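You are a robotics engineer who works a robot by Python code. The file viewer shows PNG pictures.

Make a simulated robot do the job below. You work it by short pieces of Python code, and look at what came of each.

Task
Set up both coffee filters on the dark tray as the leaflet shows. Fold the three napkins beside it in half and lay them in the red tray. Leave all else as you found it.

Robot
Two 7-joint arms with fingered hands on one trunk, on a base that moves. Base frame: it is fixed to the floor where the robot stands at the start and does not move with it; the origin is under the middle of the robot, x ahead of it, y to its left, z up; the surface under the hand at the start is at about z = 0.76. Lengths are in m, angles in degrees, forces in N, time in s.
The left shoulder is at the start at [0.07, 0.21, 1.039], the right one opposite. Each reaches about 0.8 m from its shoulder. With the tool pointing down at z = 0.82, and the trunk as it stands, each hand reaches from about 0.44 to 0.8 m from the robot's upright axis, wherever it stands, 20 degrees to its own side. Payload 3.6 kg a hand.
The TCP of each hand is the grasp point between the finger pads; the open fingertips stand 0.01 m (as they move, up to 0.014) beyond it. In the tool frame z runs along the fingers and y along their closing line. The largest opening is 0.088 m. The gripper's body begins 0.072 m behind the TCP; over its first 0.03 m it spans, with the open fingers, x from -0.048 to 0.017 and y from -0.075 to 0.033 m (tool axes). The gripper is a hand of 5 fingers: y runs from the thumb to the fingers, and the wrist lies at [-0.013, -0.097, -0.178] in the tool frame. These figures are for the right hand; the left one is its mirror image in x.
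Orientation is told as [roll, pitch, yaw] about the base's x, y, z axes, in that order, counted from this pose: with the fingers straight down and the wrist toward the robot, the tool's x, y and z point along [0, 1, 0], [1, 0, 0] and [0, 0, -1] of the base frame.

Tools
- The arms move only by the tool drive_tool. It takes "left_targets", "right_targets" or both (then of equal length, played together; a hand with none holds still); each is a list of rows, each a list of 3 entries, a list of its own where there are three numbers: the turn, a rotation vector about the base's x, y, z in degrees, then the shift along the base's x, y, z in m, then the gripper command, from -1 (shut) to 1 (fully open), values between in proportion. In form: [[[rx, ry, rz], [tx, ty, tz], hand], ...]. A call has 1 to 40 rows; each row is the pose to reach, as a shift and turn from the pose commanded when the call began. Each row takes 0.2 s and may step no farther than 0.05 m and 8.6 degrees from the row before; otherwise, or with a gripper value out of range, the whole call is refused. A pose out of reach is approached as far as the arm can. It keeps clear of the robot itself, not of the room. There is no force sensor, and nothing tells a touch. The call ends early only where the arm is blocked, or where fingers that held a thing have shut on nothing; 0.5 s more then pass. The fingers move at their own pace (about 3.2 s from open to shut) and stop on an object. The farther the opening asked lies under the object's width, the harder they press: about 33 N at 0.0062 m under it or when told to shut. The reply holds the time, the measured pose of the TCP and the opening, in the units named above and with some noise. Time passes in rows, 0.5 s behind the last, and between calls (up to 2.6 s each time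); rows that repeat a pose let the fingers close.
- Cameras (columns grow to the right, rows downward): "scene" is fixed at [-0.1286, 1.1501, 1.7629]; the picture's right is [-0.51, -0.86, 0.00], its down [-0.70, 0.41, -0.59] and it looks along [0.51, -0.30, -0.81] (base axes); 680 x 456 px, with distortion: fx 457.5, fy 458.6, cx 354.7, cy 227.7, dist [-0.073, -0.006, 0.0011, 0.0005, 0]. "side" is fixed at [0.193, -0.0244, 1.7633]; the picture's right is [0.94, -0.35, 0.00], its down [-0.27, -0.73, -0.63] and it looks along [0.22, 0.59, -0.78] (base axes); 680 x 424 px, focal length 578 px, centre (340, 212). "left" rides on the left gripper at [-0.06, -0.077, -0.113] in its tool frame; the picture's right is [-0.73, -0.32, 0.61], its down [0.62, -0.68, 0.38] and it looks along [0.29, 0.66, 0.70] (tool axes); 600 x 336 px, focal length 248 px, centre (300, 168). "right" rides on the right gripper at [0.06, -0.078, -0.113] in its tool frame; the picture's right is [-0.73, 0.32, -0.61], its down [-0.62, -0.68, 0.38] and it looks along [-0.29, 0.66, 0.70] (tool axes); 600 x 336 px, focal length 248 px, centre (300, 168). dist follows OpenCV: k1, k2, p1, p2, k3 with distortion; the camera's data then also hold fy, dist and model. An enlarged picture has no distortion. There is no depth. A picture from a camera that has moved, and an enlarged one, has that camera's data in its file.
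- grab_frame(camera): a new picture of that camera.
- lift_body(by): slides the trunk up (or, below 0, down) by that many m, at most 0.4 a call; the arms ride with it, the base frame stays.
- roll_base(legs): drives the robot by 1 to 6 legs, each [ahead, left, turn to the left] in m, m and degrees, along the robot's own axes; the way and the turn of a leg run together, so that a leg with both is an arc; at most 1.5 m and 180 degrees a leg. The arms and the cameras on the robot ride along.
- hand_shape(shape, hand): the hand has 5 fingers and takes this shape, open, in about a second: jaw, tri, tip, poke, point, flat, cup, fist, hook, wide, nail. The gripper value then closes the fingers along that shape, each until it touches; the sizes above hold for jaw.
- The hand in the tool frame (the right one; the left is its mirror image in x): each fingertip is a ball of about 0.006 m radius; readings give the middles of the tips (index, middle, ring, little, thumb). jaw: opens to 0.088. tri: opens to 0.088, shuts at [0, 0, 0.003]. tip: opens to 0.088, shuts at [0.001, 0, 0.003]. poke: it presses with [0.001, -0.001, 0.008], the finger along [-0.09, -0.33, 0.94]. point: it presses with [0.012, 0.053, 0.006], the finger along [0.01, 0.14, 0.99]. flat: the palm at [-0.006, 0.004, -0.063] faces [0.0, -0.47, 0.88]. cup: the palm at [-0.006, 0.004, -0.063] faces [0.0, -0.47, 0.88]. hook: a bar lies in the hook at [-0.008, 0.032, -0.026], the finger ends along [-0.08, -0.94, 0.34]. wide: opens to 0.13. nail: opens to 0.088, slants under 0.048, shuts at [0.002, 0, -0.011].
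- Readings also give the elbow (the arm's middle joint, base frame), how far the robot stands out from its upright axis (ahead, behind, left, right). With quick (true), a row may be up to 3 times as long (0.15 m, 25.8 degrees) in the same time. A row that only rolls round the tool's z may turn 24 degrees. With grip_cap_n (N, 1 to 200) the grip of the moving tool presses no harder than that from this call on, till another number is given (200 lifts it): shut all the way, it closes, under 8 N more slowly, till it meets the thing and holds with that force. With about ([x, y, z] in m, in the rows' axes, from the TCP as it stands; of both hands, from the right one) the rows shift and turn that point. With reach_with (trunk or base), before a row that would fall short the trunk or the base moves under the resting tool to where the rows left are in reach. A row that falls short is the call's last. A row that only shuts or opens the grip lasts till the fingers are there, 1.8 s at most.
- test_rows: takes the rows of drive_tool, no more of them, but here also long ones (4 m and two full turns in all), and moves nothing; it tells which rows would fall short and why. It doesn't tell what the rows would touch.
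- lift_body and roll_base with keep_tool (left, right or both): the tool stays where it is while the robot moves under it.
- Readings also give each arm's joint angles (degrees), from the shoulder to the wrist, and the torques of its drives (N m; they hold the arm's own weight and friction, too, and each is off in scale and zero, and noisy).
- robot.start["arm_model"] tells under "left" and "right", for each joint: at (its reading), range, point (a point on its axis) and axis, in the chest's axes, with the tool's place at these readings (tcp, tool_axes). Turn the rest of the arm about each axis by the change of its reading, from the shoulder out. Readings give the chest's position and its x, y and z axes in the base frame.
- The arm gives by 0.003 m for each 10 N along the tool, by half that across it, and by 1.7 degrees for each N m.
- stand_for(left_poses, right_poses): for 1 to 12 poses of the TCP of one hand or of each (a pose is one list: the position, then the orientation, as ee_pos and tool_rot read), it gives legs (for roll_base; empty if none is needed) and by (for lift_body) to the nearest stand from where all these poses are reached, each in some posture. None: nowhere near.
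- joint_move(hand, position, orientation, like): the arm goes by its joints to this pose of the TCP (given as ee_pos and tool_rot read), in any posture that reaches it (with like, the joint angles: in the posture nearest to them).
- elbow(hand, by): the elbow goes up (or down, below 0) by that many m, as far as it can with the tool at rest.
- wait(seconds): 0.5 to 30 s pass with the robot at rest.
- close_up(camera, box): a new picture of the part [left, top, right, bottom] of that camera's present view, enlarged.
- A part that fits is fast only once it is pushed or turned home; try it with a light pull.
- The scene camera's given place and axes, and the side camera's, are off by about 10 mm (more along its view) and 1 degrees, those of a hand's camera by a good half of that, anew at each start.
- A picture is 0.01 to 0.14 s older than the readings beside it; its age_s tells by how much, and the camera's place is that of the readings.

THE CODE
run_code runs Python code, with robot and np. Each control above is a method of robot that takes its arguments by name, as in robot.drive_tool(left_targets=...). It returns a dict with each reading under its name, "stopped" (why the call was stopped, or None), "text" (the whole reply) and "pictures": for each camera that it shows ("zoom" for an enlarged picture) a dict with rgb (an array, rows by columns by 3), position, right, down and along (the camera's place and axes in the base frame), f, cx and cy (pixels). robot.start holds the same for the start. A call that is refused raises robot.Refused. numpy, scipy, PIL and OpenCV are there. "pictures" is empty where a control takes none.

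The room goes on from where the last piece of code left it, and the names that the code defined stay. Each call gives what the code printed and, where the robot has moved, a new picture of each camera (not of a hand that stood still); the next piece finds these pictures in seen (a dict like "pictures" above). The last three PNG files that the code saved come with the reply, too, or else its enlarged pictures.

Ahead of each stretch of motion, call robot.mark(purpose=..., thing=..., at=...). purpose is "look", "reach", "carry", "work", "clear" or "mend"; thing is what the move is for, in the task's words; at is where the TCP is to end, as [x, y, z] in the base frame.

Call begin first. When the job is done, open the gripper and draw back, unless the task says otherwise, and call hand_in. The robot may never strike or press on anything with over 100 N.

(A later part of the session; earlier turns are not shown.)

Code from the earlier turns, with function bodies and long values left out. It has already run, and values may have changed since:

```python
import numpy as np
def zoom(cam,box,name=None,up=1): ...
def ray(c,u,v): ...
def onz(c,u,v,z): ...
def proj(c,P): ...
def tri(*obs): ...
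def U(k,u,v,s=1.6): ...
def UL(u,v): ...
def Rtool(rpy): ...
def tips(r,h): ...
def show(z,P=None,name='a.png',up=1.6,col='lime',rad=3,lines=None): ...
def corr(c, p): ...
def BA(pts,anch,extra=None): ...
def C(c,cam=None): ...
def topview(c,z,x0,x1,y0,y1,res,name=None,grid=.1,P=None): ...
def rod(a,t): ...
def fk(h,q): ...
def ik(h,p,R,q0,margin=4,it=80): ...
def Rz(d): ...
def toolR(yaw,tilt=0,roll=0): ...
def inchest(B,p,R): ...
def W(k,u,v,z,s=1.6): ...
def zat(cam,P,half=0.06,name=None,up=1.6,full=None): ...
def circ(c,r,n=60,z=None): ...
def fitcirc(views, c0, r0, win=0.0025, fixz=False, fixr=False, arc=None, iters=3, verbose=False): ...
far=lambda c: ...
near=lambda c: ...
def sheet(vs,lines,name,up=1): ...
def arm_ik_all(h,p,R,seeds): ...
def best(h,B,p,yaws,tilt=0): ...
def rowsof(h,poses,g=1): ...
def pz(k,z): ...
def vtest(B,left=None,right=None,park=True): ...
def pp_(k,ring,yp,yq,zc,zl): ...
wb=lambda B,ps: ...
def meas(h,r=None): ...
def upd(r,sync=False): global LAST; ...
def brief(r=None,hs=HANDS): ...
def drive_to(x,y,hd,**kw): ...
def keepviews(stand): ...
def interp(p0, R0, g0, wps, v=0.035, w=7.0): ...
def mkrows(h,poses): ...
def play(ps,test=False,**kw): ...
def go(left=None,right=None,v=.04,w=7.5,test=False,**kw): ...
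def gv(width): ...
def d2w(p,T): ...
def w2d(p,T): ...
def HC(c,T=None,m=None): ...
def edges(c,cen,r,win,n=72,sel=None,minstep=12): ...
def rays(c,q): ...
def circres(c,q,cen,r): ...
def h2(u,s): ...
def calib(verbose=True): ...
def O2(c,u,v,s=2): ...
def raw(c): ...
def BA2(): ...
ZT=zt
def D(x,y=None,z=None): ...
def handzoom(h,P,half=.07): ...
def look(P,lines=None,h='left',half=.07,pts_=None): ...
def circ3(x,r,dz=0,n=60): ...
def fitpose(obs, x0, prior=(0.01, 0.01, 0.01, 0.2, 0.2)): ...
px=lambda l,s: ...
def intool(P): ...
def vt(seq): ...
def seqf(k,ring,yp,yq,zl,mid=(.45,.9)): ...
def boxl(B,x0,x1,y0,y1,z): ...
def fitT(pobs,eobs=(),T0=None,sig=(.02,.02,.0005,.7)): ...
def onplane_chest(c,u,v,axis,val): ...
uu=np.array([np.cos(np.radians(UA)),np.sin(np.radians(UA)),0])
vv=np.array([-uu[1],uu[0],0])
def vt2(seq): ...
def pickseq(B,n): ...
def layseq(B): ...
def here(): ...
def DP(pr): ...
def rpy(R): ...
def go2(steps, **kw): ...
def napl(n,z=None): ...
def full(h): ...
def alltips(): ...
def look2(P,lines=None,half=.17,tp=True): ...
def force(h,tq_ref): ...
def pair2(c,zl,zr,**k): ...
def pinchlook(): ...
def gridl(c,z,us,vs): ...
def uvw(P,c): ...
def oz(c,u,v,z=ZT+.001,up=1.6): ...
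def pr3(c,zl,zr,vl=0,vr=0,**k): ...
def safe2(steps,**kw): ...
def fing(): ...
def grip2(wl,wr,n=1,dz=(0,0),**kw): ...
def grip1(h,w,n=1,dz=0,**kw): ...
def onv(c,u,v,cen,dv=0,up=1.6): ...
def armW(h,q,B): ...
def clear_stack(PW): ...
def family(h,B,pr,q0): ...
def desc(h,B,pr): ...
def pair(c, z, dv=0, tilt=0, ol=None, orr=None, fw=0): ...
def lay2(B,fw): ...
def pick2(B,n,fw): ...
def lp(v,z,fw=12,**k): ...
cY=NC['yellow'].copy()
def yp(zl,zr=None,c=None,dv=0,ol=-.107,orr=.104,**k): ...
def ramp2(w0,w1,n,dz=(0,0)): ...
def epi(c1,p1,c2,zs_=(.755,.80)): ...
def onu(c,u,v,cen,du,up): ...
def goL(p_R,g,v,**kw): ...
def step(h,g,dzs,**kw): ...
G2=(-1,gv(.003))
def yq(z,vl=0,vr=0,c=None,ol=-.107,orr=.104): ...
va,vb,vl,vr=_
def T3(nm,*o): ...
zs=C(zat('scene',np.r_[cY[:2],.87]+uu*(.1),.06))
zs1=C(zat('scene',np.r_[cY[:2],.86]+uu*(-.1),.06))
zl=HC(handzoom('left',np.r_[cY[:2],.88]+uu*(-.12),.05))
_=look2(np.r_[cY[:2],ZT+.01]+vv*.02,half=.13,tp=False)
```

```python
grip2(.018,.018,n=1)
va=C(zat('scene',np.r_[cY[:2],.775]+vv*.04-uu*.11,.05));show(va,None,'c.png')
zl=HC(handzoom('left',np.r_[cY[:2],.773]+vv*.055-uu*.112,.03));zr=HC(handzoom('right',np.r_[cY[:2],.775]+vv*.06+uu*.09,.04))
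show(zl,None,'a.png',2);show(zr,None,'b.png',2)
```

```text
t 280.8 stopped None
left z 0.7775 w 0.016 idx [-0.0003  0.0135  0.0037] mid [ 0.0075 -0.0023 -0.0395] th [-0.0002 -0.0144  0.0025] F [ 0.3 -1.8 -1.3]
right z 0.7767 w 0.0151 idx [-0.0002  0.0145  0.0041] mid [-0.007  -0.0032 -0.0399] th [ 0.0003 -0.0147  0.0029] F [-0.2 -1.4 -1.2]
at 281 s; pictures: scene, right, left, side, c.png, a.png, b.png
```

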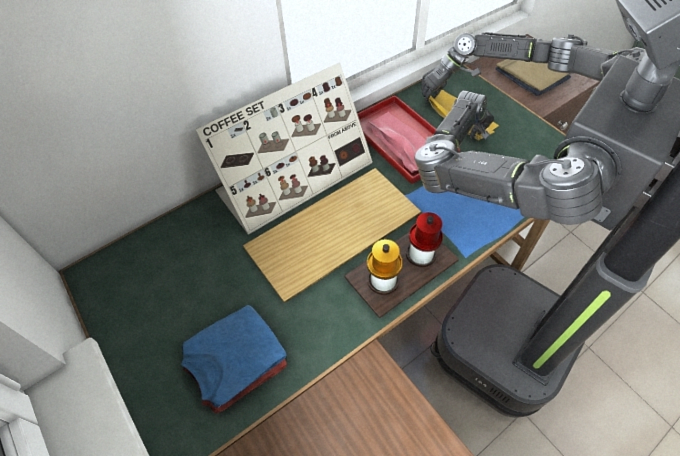

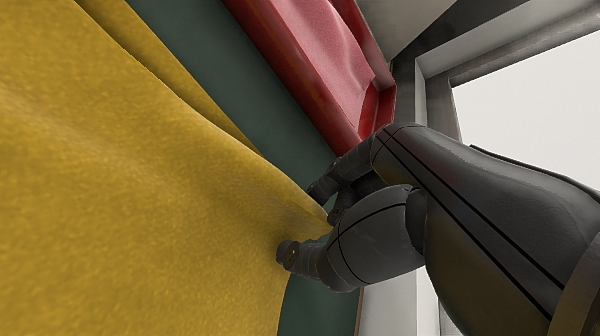

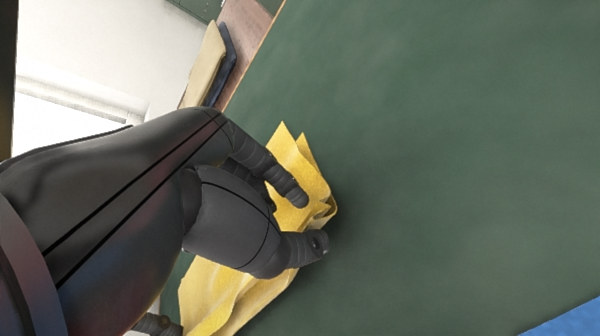

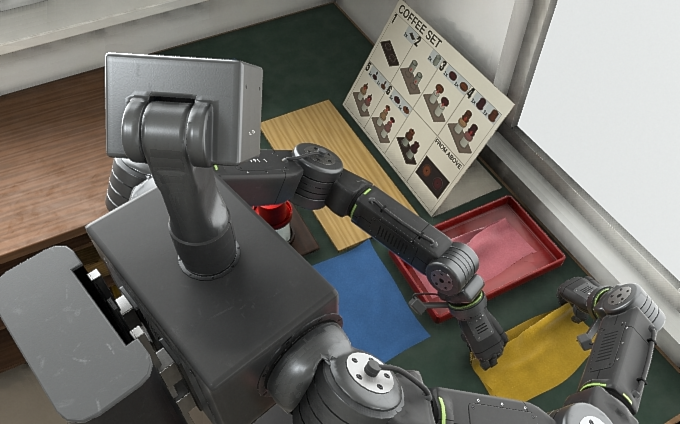

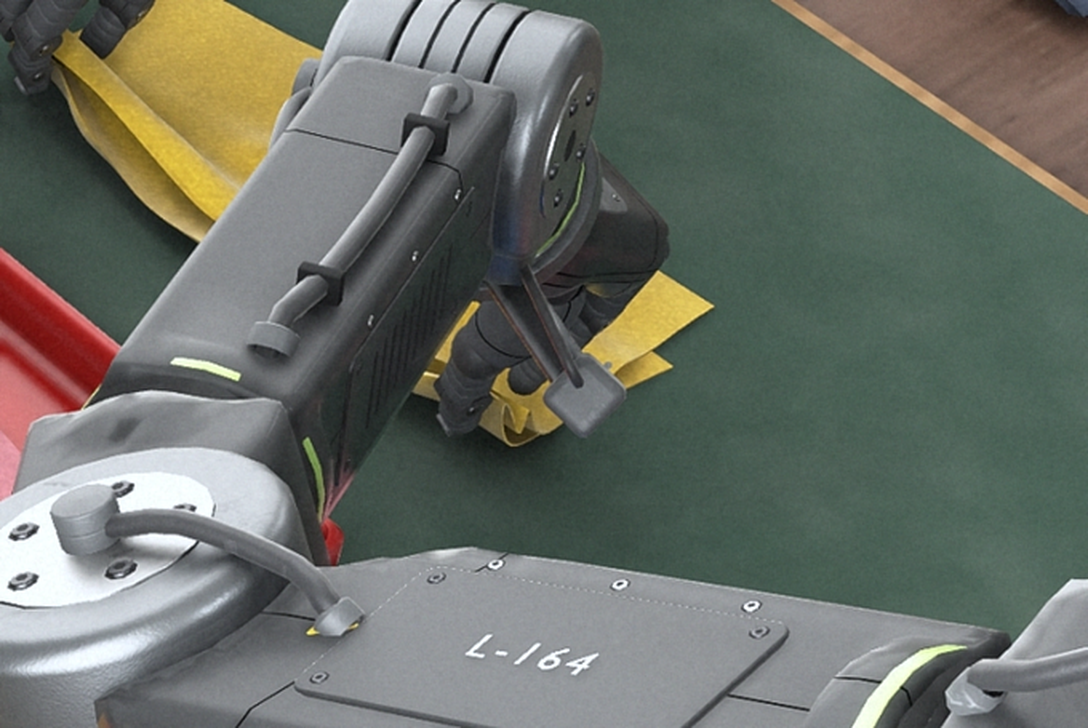

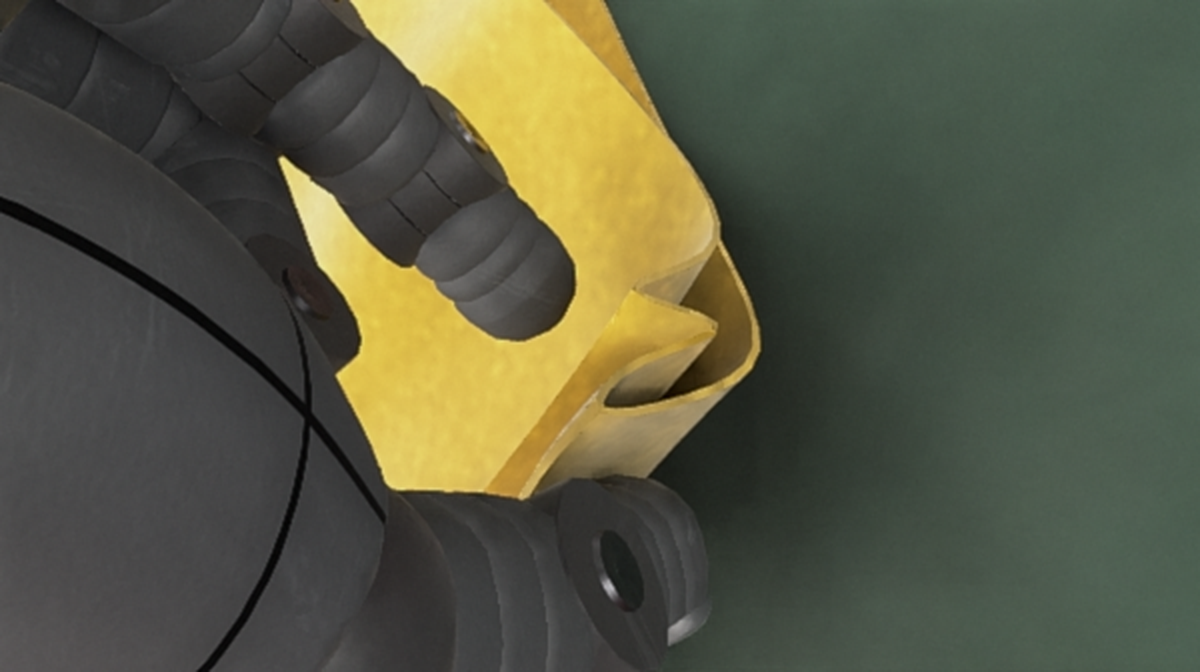

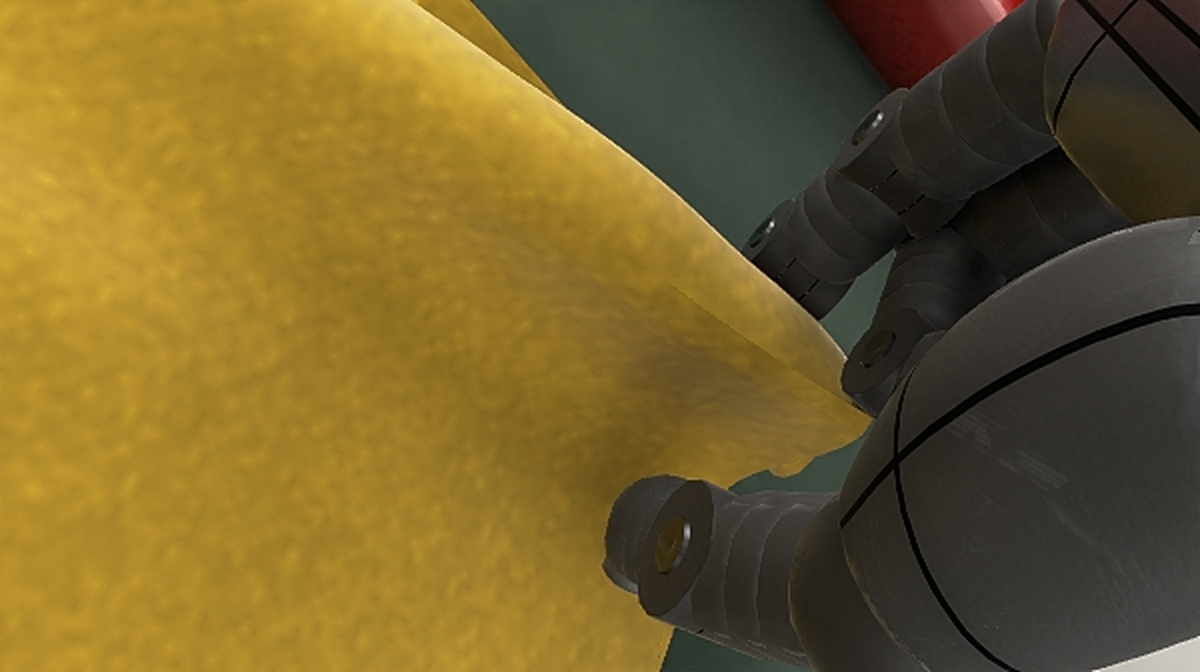

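```python
prof=[(668,135),(720,240),(745,290),(760,345),(735,383),(680,398),(630,407),(604,400),(625,378),(680,350),(716,332),(680,308),(632,290),(680,268),(716,243),(710,195),(668,135)]
for du in(-.119,-.123,-.127):
    P=np.array([onu(zl,u,v,cY,du,2) for u,v in prof]);Q=uvw(P,cY)
    print(du,[(round(q[1]*1000),round((q[2]-ZT)*1000)) for q in Q],'arc',np.round(np.cumsum(np.linalg.norm(np.diff(P,axis=0),axis=1))*1000))
l=HC(full('left'))
print('corners',uvw(onz(l,283,121,ZT+.002),cY),uvw(onz(l,304,133,ZT+.001),cY))
print('scene',uvw(oz(va,714,306,ZT+.002),cY),uvw(oz(va,672,368),cY), 'front',uvw(oz(va,517,445,ZT+.002),cY))
print(uvw(alltips(),cY)[[0,4,5,9]])
zs=C(zat('scene',np.r_[cY[:2],.775]+vv*.03+uu*.09,.05));show(zs,None,'a.png')
zd=C(zat('side',np.r_[cY[:2],.775]+vv*.04+uu*.07,.05));show(zd,None,'b.png')
zd2=C(zat('side',np.r_[cY[:2],.775]+vv*.04-uu*.11,.05));show(zd2,None,'c.png')
```

```text
-0.119 [(31, -4), (46, -3), (52, -3), (59, -1), (64, 6), (67, 15), (69, 21), (69, 24), (66, 20), (62, 12), (58, 5), (56, 9), (56, 14), (51, 6), (46, -2), (39, -6), (31, -4)] arc [ 15.  21.  28.  37.  46.  53.  56.  60.  70.  77.  81.  87.  97. 106. 114. 122.]
-0.123 [(37, 3), (51, 4), (57, 4), (63, 6), (68, 12), (71, 20), (73, 27), (72, 29), (70, 26), (66, 18), (63, 11), (61, 15), (60, 20), (56, 12), (51, 5), (44, 1), (37, 3)] arc [ 14.  20.  27.  35.  43.  50.  52.  57.  66.  73.  77.  82.  91. 100. 107. 115.]
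-0.127 [(43, 10), (56, 11), (61, 11), (68, 13), (72, 19), (75, 26), (76, 32), (76, 35), (74, 31), (70, 24), (67, 18), (65, 21), (64, 26), (61, 18), (56, 11), (50, 8), (43, 10)] arc [ 13.  19.  25.  33.  40.  47.  49.  53.  62.  68.  72.  77.  85.  94. 101. 108.]
corners [[-0.1135 -0.0424  0.7636]] [[-0.1255 -0.0101  0.7626]]
scene [[-0.1134 -0.0425  0.7636]] [[-0.1255 -0.01    0.7626]] front [[-0.1213  0.0589  0.7636]]
[[-0.1069  0.0466  0.7742]
 [-0.1071  0.0745  0.7754]
 [ 0.1054  0.0742  0.7731]
 [ 0.1046  0.045   0.7742]]
at 281 s; pictures: a.png, b.png, c.png
```

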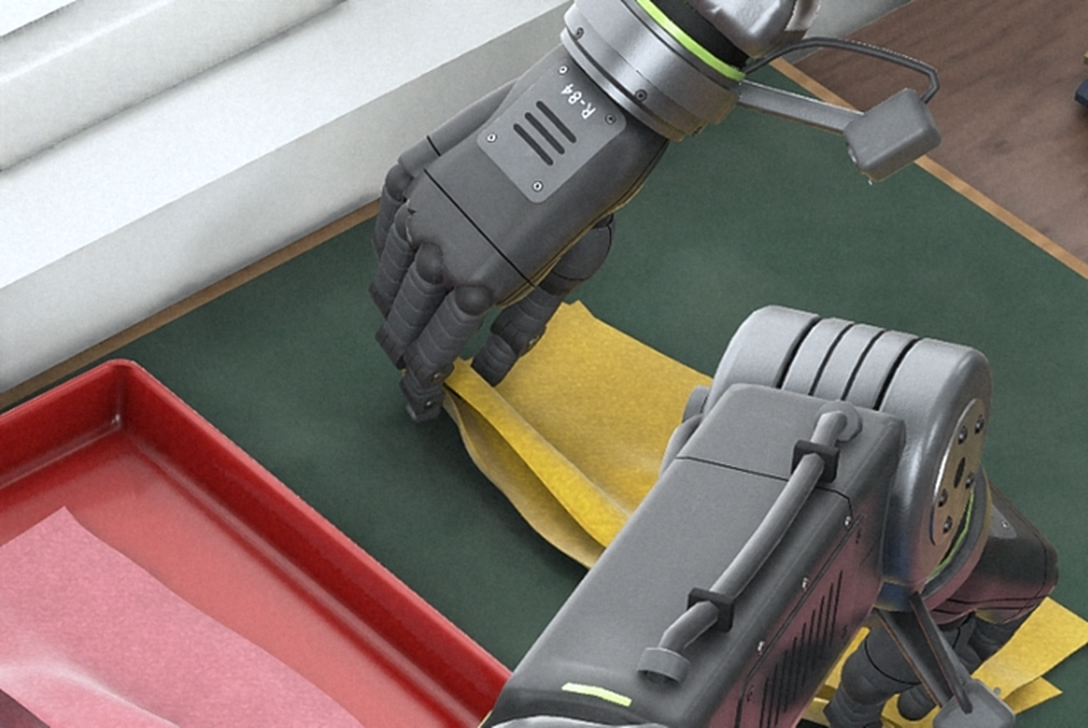

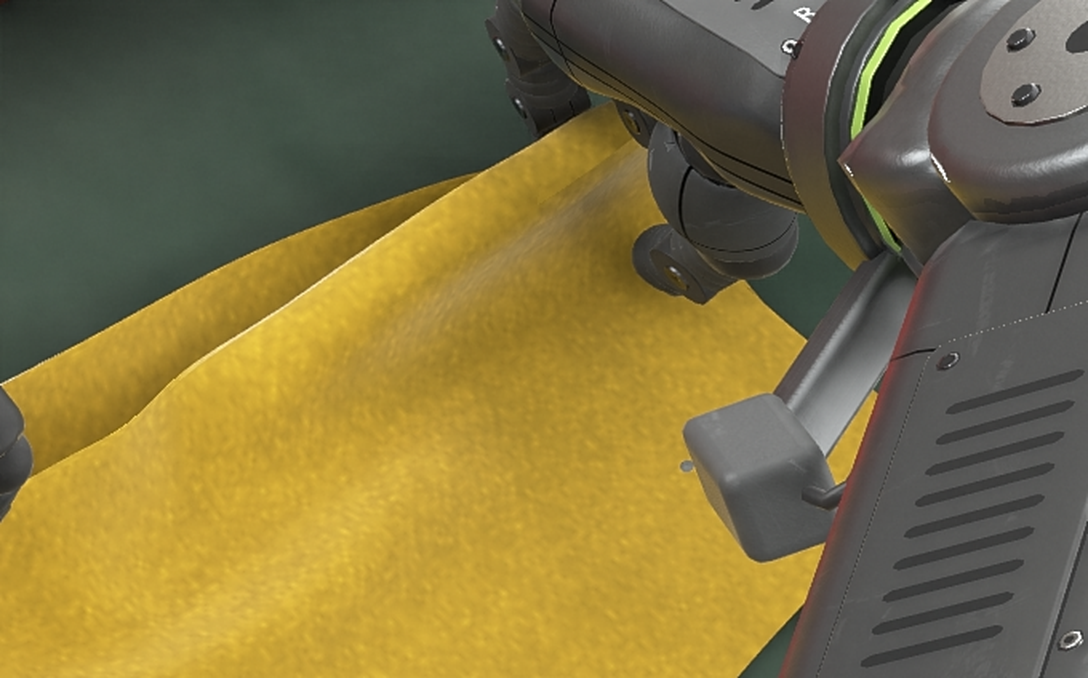

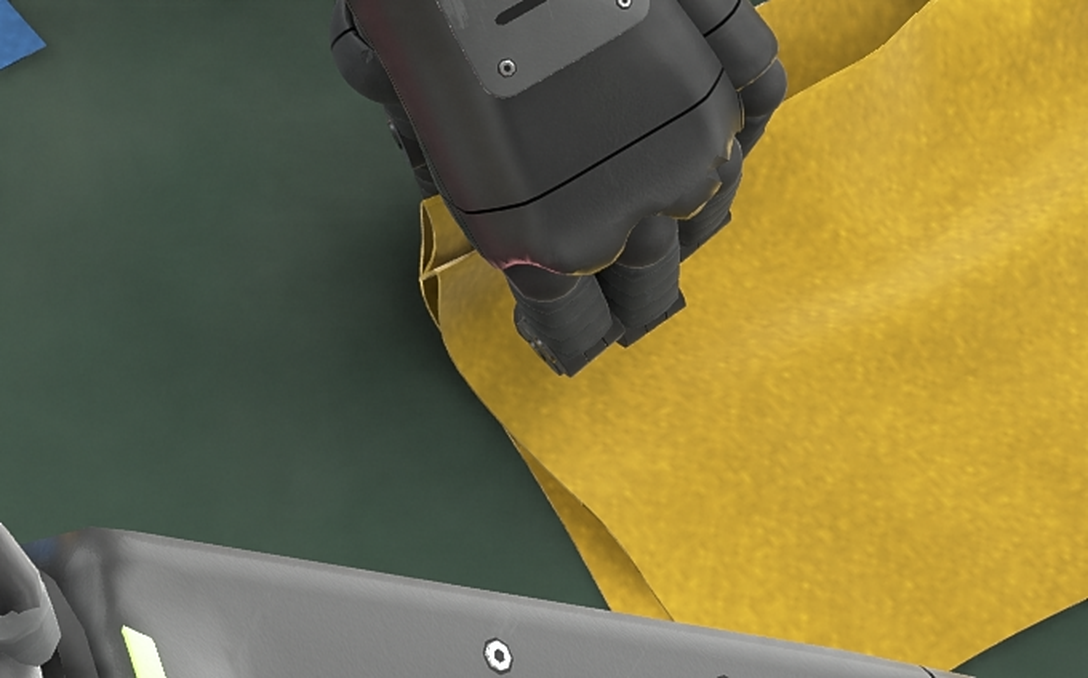

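```python
p,e=tri((zr,*px((870,420),2)),(zs,*px((466,359),1.6)));print('loop end',uvw(p,cY),np.round(e,4))
for q in [(610,103),(560,130),(480,173),(400,225),(300,297),(190,370)]:
    best=None
    cr=np.array([(420,0),(500,55),(560,102),(640,163),(700,217),(770,283),(820,325),(850,362)])
    cr=np.vstack([np.linspace(a,b,20) for a,b in zip(cr,cr[1:])])
    res=[tri((zd,*px(q,1.6)),(zr,*px(c,2))) for c in cr];i=np.argmin([x[1][0] for x in res]);print(q,cr[i],uvw(res[i][0],cY),np.round(res[i][1],4))
print('far corners',uvw(oz(zs,563,303),cY),uvw(oz(zs,580,300),cY))
go(left=[(*DP(yq(.803,.060)[0]),gv(.018),.008)]);fing()
zl=HC(handzoom('left',np.r_[cY[:2],.775]+vv*.06-uu*.112,.035));show(zl,None,'a.png',2)
zd2=C(zat('side',np.r_[cY[:2],.775]+vv*.04-uu*.11,.05));show(zd2,None,'b.png')
va=C(zat('scene',np.r_[cY[:2],.775]+vv*.04-uu*.11,.05));show(va,None,'c.png')
```

```text
loop end [[0.1051 0.0602 0.7953]] [0.0076 0.0076]
(610, 103) [812.1053 318.3684] [[0.1053 0.0715 0.7922]] [0.0001 0.0001]
(560, 130) [744.2105 258.6842] [[0.0935 0.0717 0.7901]] [0.0001 0.0001]
(480, 173) [631.5789 156.5789] [[0.0747 0.072  0.7873]] [0. 0.]
(400, 225) [491.5789  49.2105] [[0.0552 0.071  0.7835]] [0. 0.]
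(300, 297) [420.   0.] [[0.0441 0.0763 0.7668]] [0.007 0.007]
(190, 370) [420.   0.] [[0.0395 0.0868 0.7431]] [0.0189 0.0189]
far corners [[ 0.1256 -0.0141  0.7626]] [[ 0.1232 -0.0202  0.7626]]
left z 0.8023 w 0.016 idx [-0.0003  0.0135  0.0037] mid [ 0.0075 -0.0023 -0.0395] th [-0.0002 -0.0144  0.0025] F [-1.1 -1.7 -1.2]
right z 0.7766 w 0.0151 idx [-0.0002  0.0145  0.0041] mid [-0.007  -0.0032 -0.0399] th [ 0.0003 -0.0147  0.0029] F [-1.3 -1.3 -0.3]
at 282 s; pictures: scene, left, side, a.png, b.png, c.png
```

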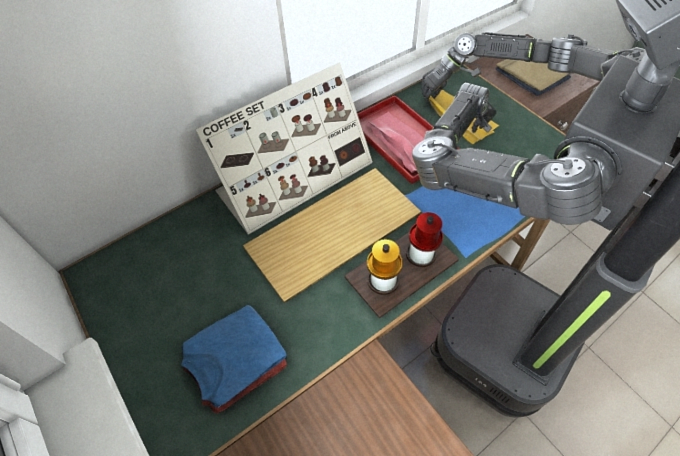

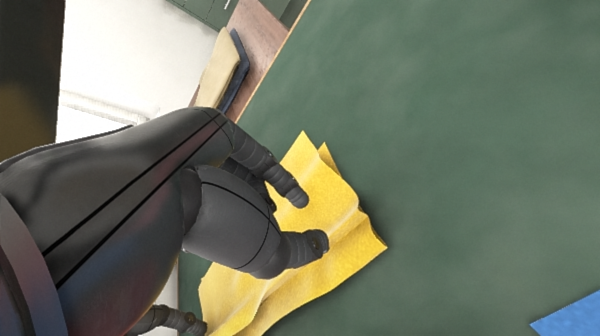

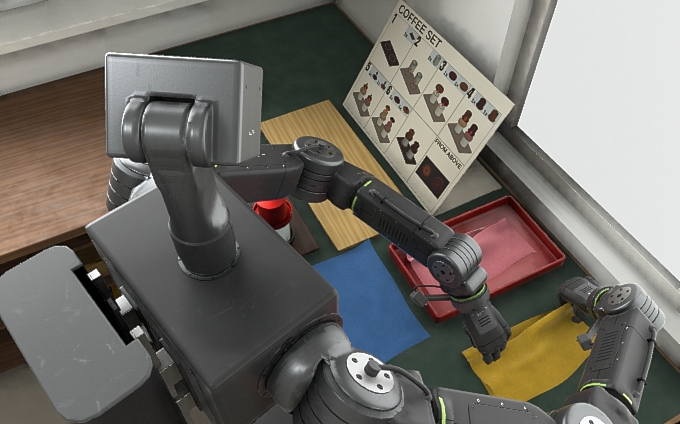

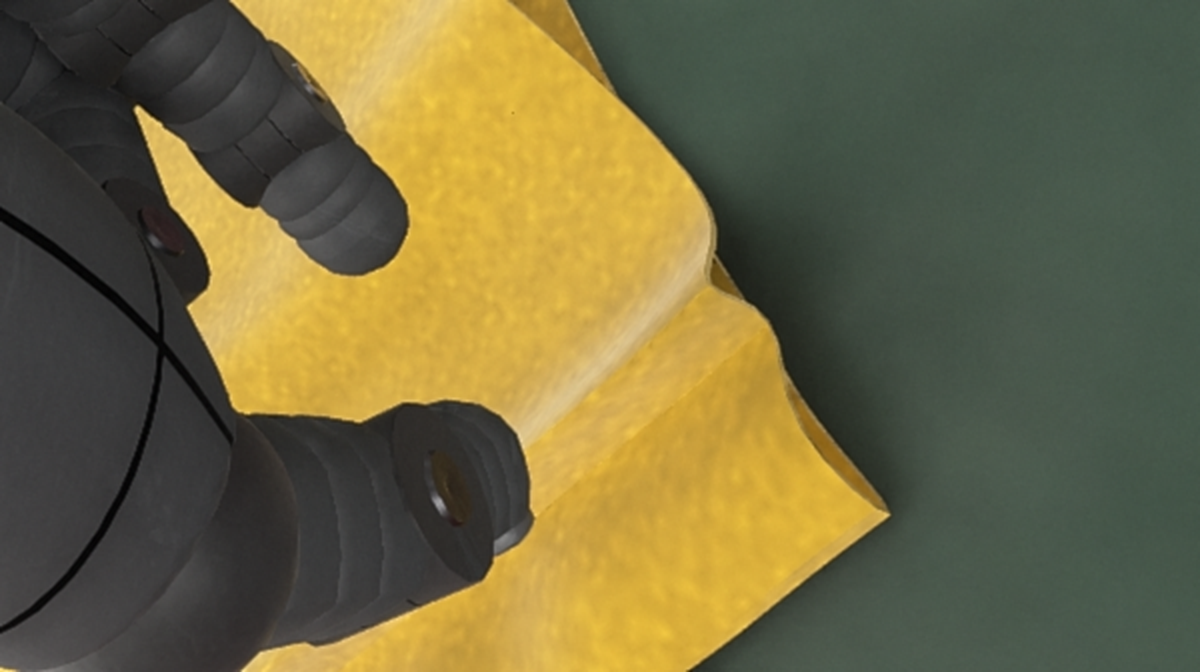

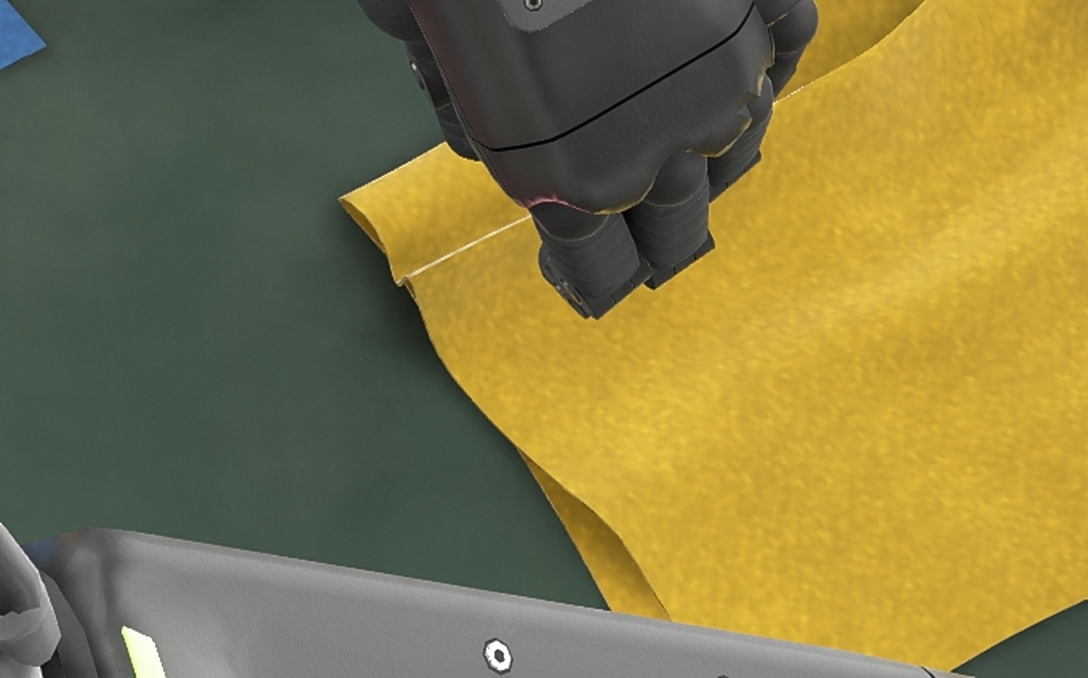

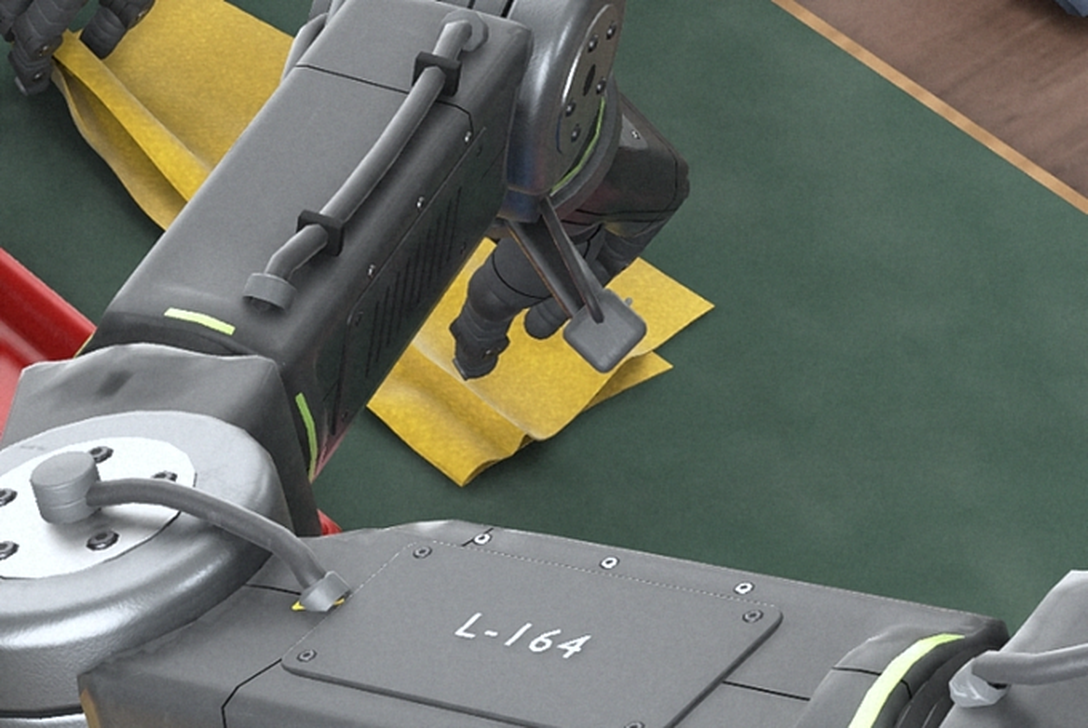

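```python
for nm,pl,ps in [('ridge',(708,284),(403,279)),('fold',(889,514),(340,198)),('front foot',(765,320),(392,268)),('back foot',(716,235),(420,315)),('hollow',(790,390),(380,245))]:
    p,e=tri((zl,*px(pl,2)),(zd2,*px(ps,1.6)));print(nm,uvw(p,cY),np.round(e,4),'scene px',np.round((proj(va,p)[0]+.5)*1.6-.5))
for ps in [(450,255),(480,240),(525,217)]:
    cr=np.linspace((708,284),(528,445),60);res=[tri((zd2,*px(ps,1.6)),(zl,*px(c,2))) for c in cr];i=np.argmin([x[1][0] for x in res]);print(ps,cr[i],uvw(res[i][0],cY),np.round(res[i][1],4))
prof=[(615,95),(670,160),(705,205),(716,240),(708,284),(740,298),(770,325),(783,365),(792,400),(820,455),(880,510)]
for du in(-.119,-.123):
    P=np.array([onu(zl,u,v,cY,du,2) for u,v in prof]);Q=uvw(P,cY)
    print(du,[(round(q[1]*1000),round((q[2]-ZT)*1000)) for q in Q],'arc',np.round(np.cumsum(np.linalg.norm(np.diff(P,axis=0),axis=1))*1000))
```

```text
ridge [[-0.1266  0.0633  0.7756]] [0.0006 0.0006] scene px [527. 433.]
fold [[-0.1235  0.0865  0.7628]] [0.0001 0.0001] scene px [461. 486.]
front foot [[-0.1263  0.0674  0.7706]] [0.0005 0.0005] scene px [514. 449.]
back foot [[-0.1269  0.057   0.7709]] [0.0003 0.0003] scene px [538. 436.]
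hollow [[-0.1239  0.0733  0.7678]] [0.0001 0.0001] scene px [494. 459.]
(450, 255) [643.9322 341.3051] [[-0.1165  0.0632  0.7757]] [0. 0.]
(480, 240) [598.1695 382.2373] [[-0.1095  0.0633  0.7757]] [0.0001 0.0001]
(525, 217) [534.1017 439.5424] [[-0.0991  0.0633  0.7758]] [0.0001 0.0001]
-0.119 [(25, -4), (35, -8), (42, -10), (48, -7), (55, 0), (56, -5), (60, -8), (65, -5), (70, -3), (77, -2), (83, -7)] arc [11. 18. 24. 35. 40. 45. 51. 56. 63. 71.]
-0.123 [(31, 4), (41, 0), (47, -1), (53, 1), (60, 8), (61, 3), (64, 1), (69, 3), (74, 5), (80, 6), (86, 1)] arc [10. 17. 23. 33. 38. 42. 48. 53. 59. 67.]
at 282 s; pictures: none, as the robot has not moved
```

```python
go(left=[(*DP(yq(.785,.063)[0]),gv(.018),.007),(*DP(yq(.7738,.063)[0]),gv(.018),.004)]);fing()
zl=HC(handzoom('left',np.r_[cY[:2],.772]+vv*.063-uu*.112,.03));show(zl,None,'c.png',2)
grip2(0,0,n=1,grip_cap_n=8)
zl=HC(handzoom('left',np.r_[cY[:2],.772]+vv*.063-uu*.112,.03));zr=HC(handzoom('right',np.r_[cY[:2],.775]+vv*.06+uu*.09,.04))
show(zl,None,'a.png',2);show(zr,None,'b.png',2)
```

```text
left z 0.7734 w 0.016 idx [-0.0003  0.0135  0.0037] mid [ 0.0075 -0.0023 -0.0395] th [-0.0002 -0.0144  0.0025] F [ 0.2 -2.1 -0.6]
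right z 0.7767 w 0.0151 idx [-0.0002  0.0145  0.0041] mid [-0.007  -0.0032 -0.0399] th [ 0.0003 -0.0147  0.0029] F [-1.4 -1.  -0. ]
t 285.6 stopped None
left z 0.7735 w 0.0 idx [-0.0006  0.0032  0.0033] mid [ 0.0066 -0.0038 -0.0443] th [ 0.0008 -0.0083  0.005 ] F [-0.2 -1.1 -0.7]
right z 0.7769 w 0.0 idx [0.0006 0.0051 0.0041] mid [-0.0071 -0.0037 -0.0451] th [-0.0004 -0.0069  0.0038] F [-1.3 -1.8  0.3]
at 286 s; pictures: scene, right, left, side, c.png, a.png, b.png
```

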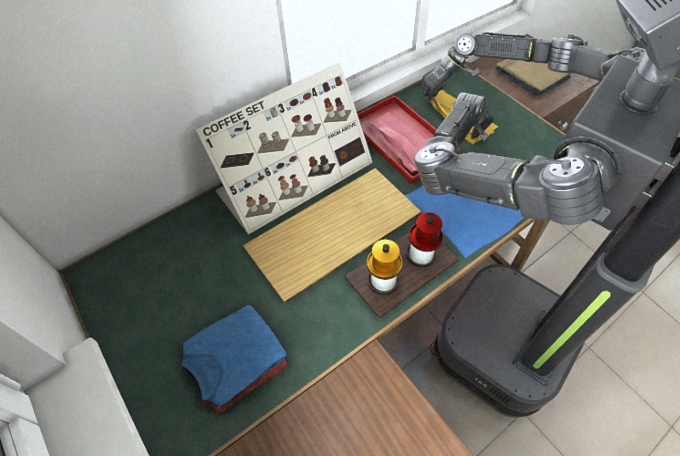

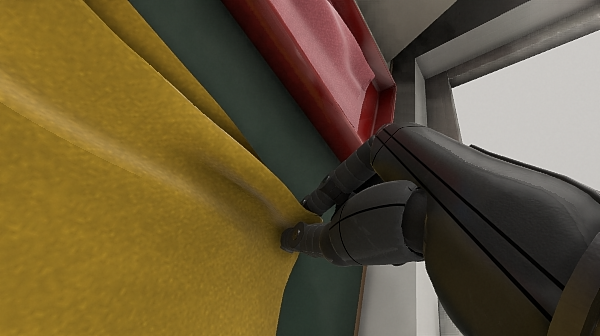

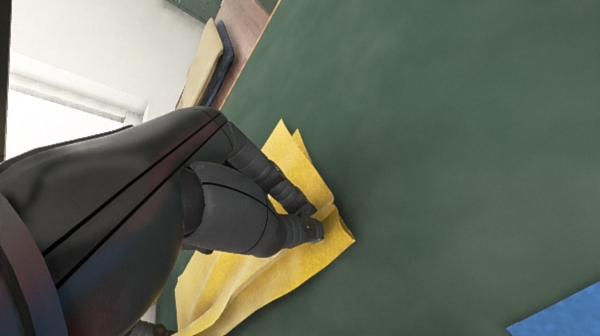

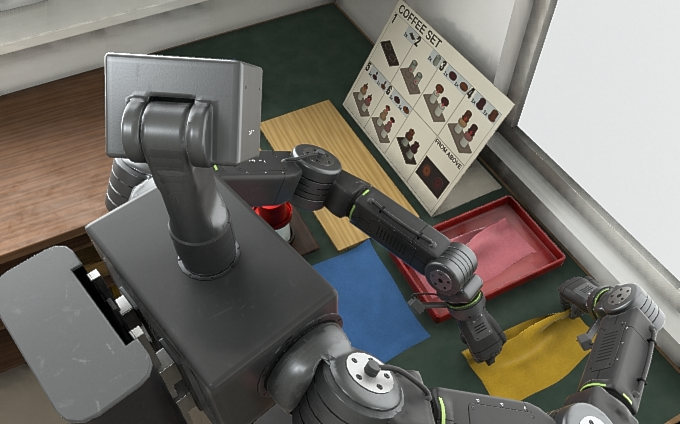

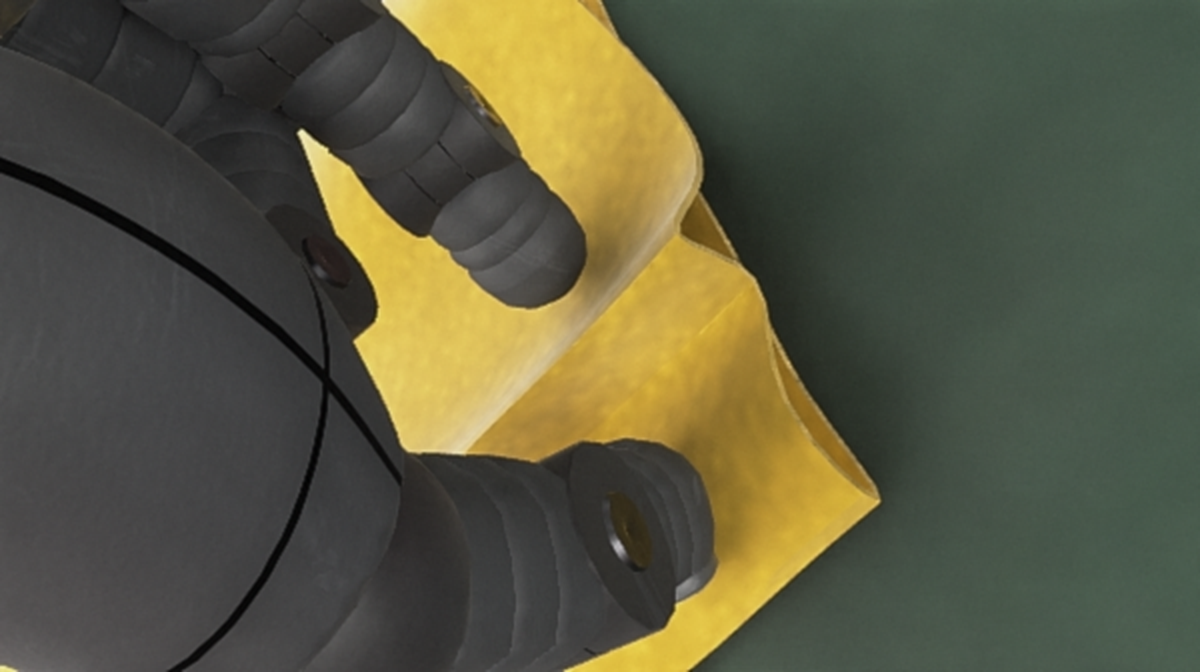

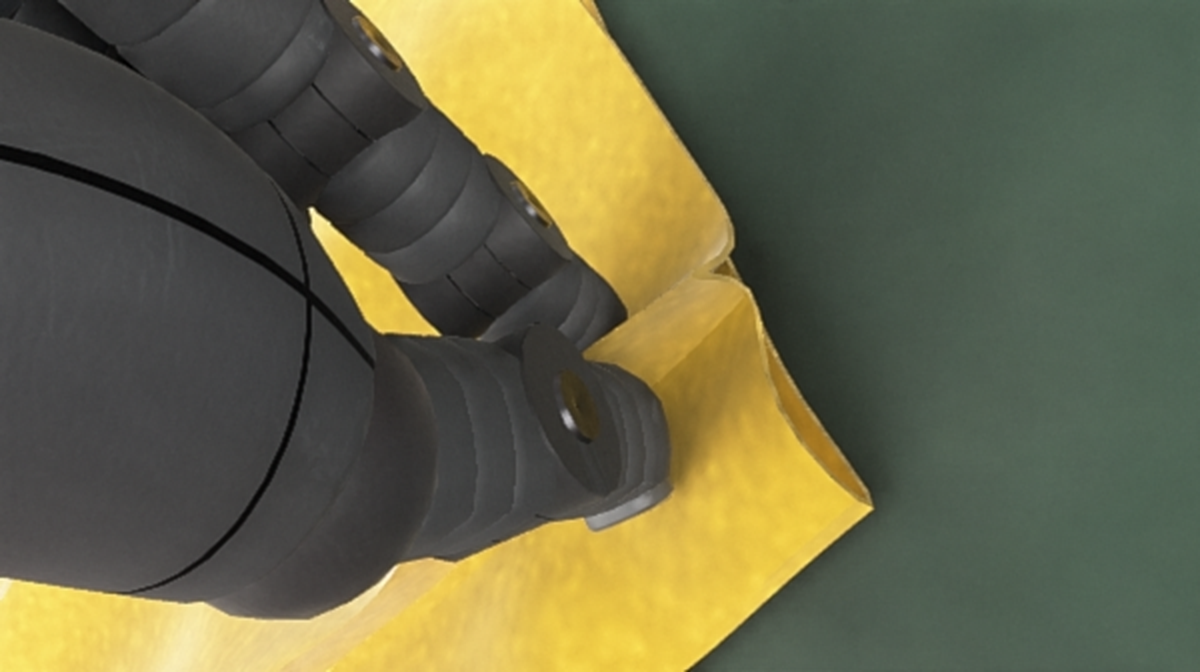

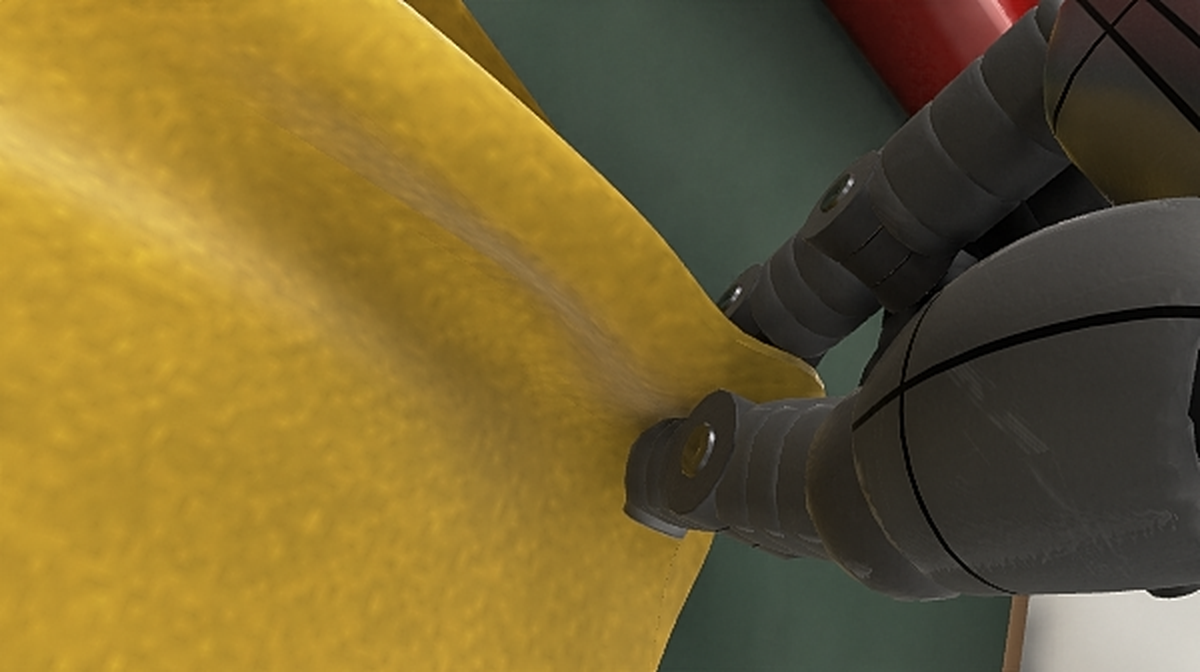

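```python
G2=(-1,-1)
safe2([(yq(.785,.063,.06),G2,.004),(yq(.806,.06,.057),G2,.008)]);fing()
_=look2(np.r_[cY[:2],ZT+.02]+vv*.03,half=.13,tp=False)
```

```text
left z 0.8057 w 0.0 idx [-0.0006  0.0032  0.0033] mid [ 0.0062 -0.002  -0.0493] th [ 0.0008 -0.0083  0.005 ] F [-0.3 -3.6 -2.2]
right z 0.8043 w 0.0 idx [0.0006 0.0051 0.0041] mid [-0.0068 -0.0016 -0.0489] th [-0.0004 -0.0069  0.0038] F [-1.8 -1.7 -1.3]
at 287 s; pictures: scene, right, left, side, a.png, b.png, c.png
```

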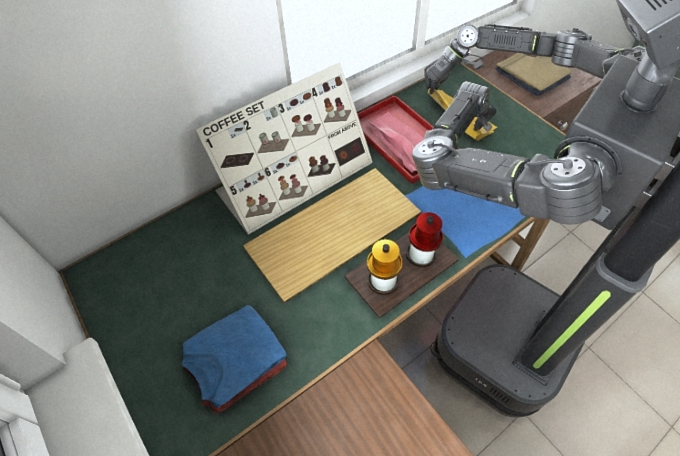

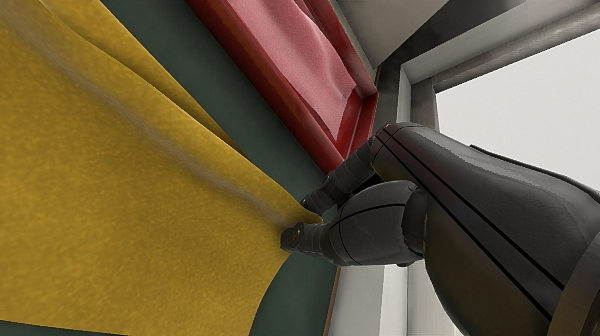

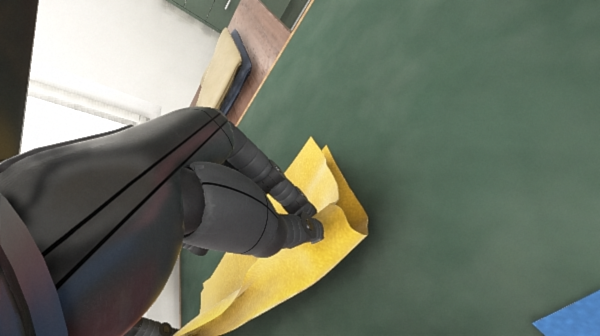

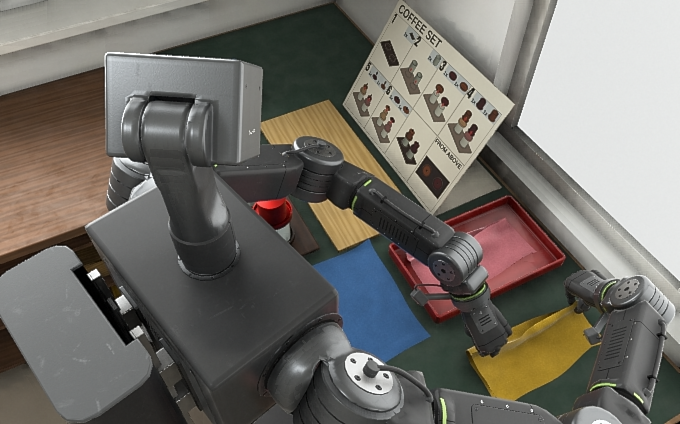

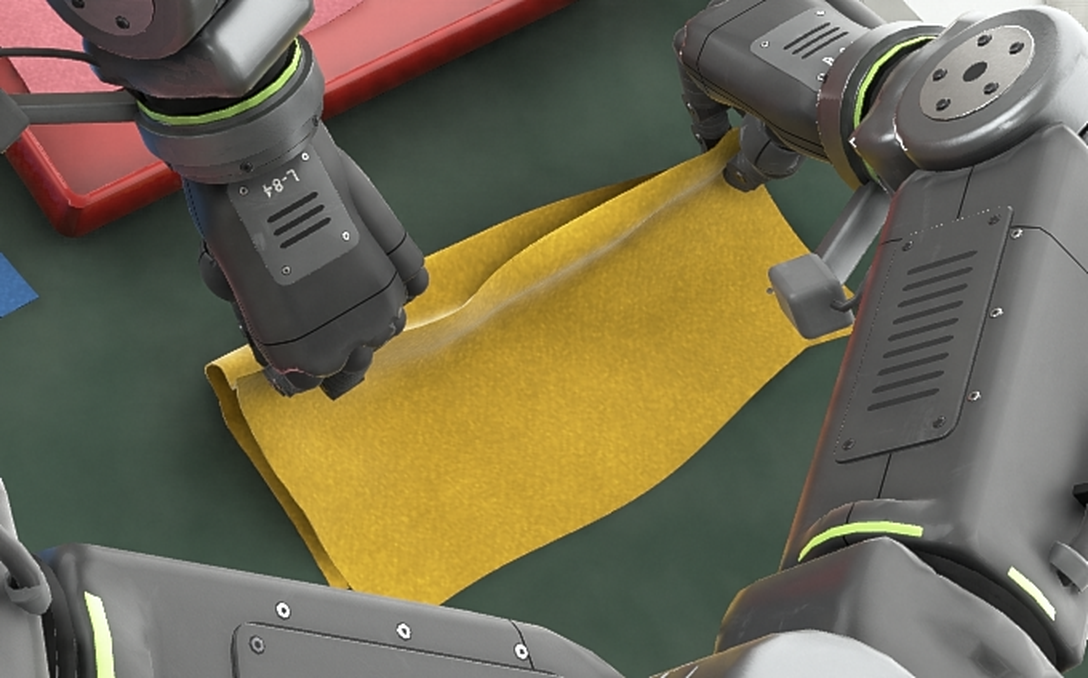

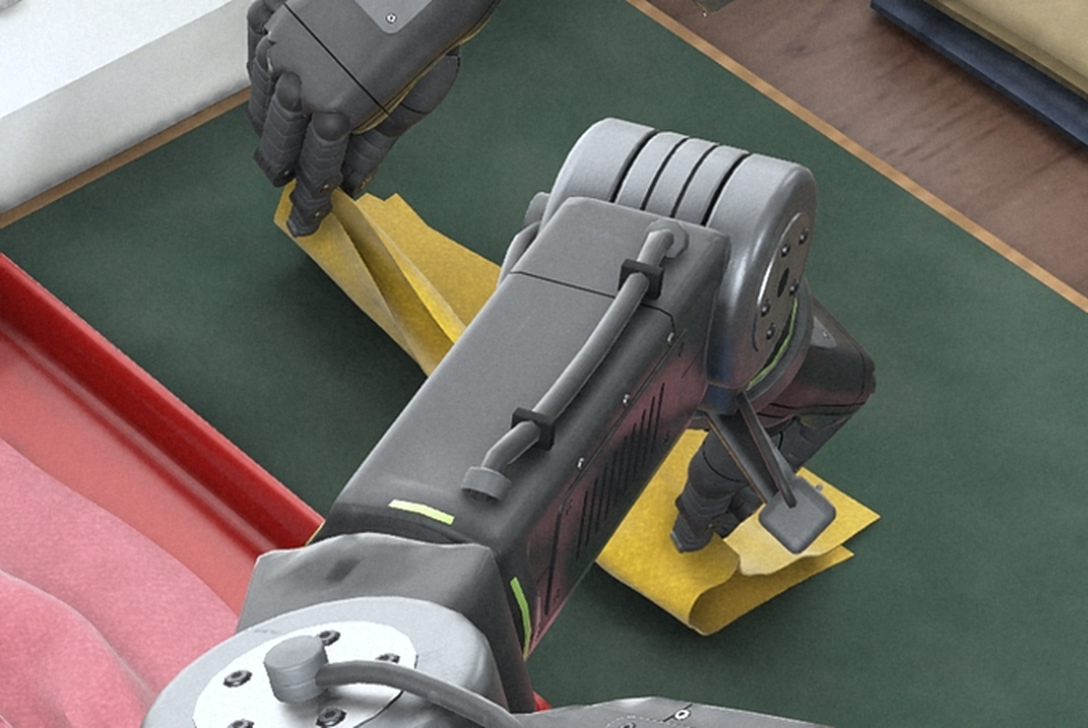

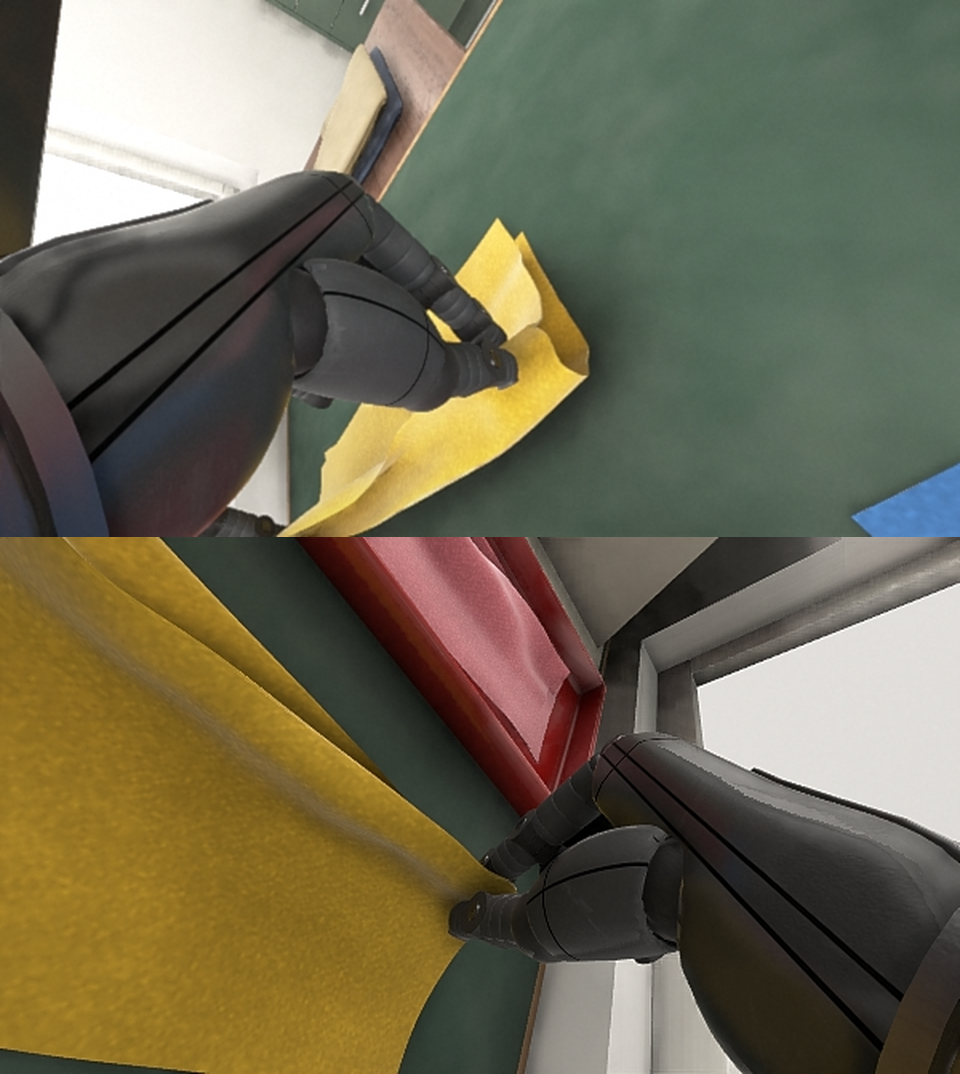

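```python
robot.mark(purpose='work',thing='yellow napkin',at=DP(yq(.91,.05,.05)[0])[0].tolist())
safe2([(yq(.91,.05,.05),G2,.014)]);fing()
_=look2(np.r_[cY[:2],ZT+.09]+vv*.05,half=.14,tp=False)
```

```text
left z 0.9091 w 0.0 idx [-0.0006  0.0032  0.0033] mid [ 0.0062 -0.002  -0.0493] th [ 0.0008 -0.0083  0.005 ] F [-2.1 -2.6 -2.1]
right z 0.9087 w 0.0 idx [0.0006 0.0051 0.0041] mid [-0.0068 -0.0016 -0.0489] th [-0.0004 -0.0069  0.0038] F [-3.8 -2.1 -0.5]
at 290 s; pictures: scene, right, left, side, a.png, b.png, c.png
```

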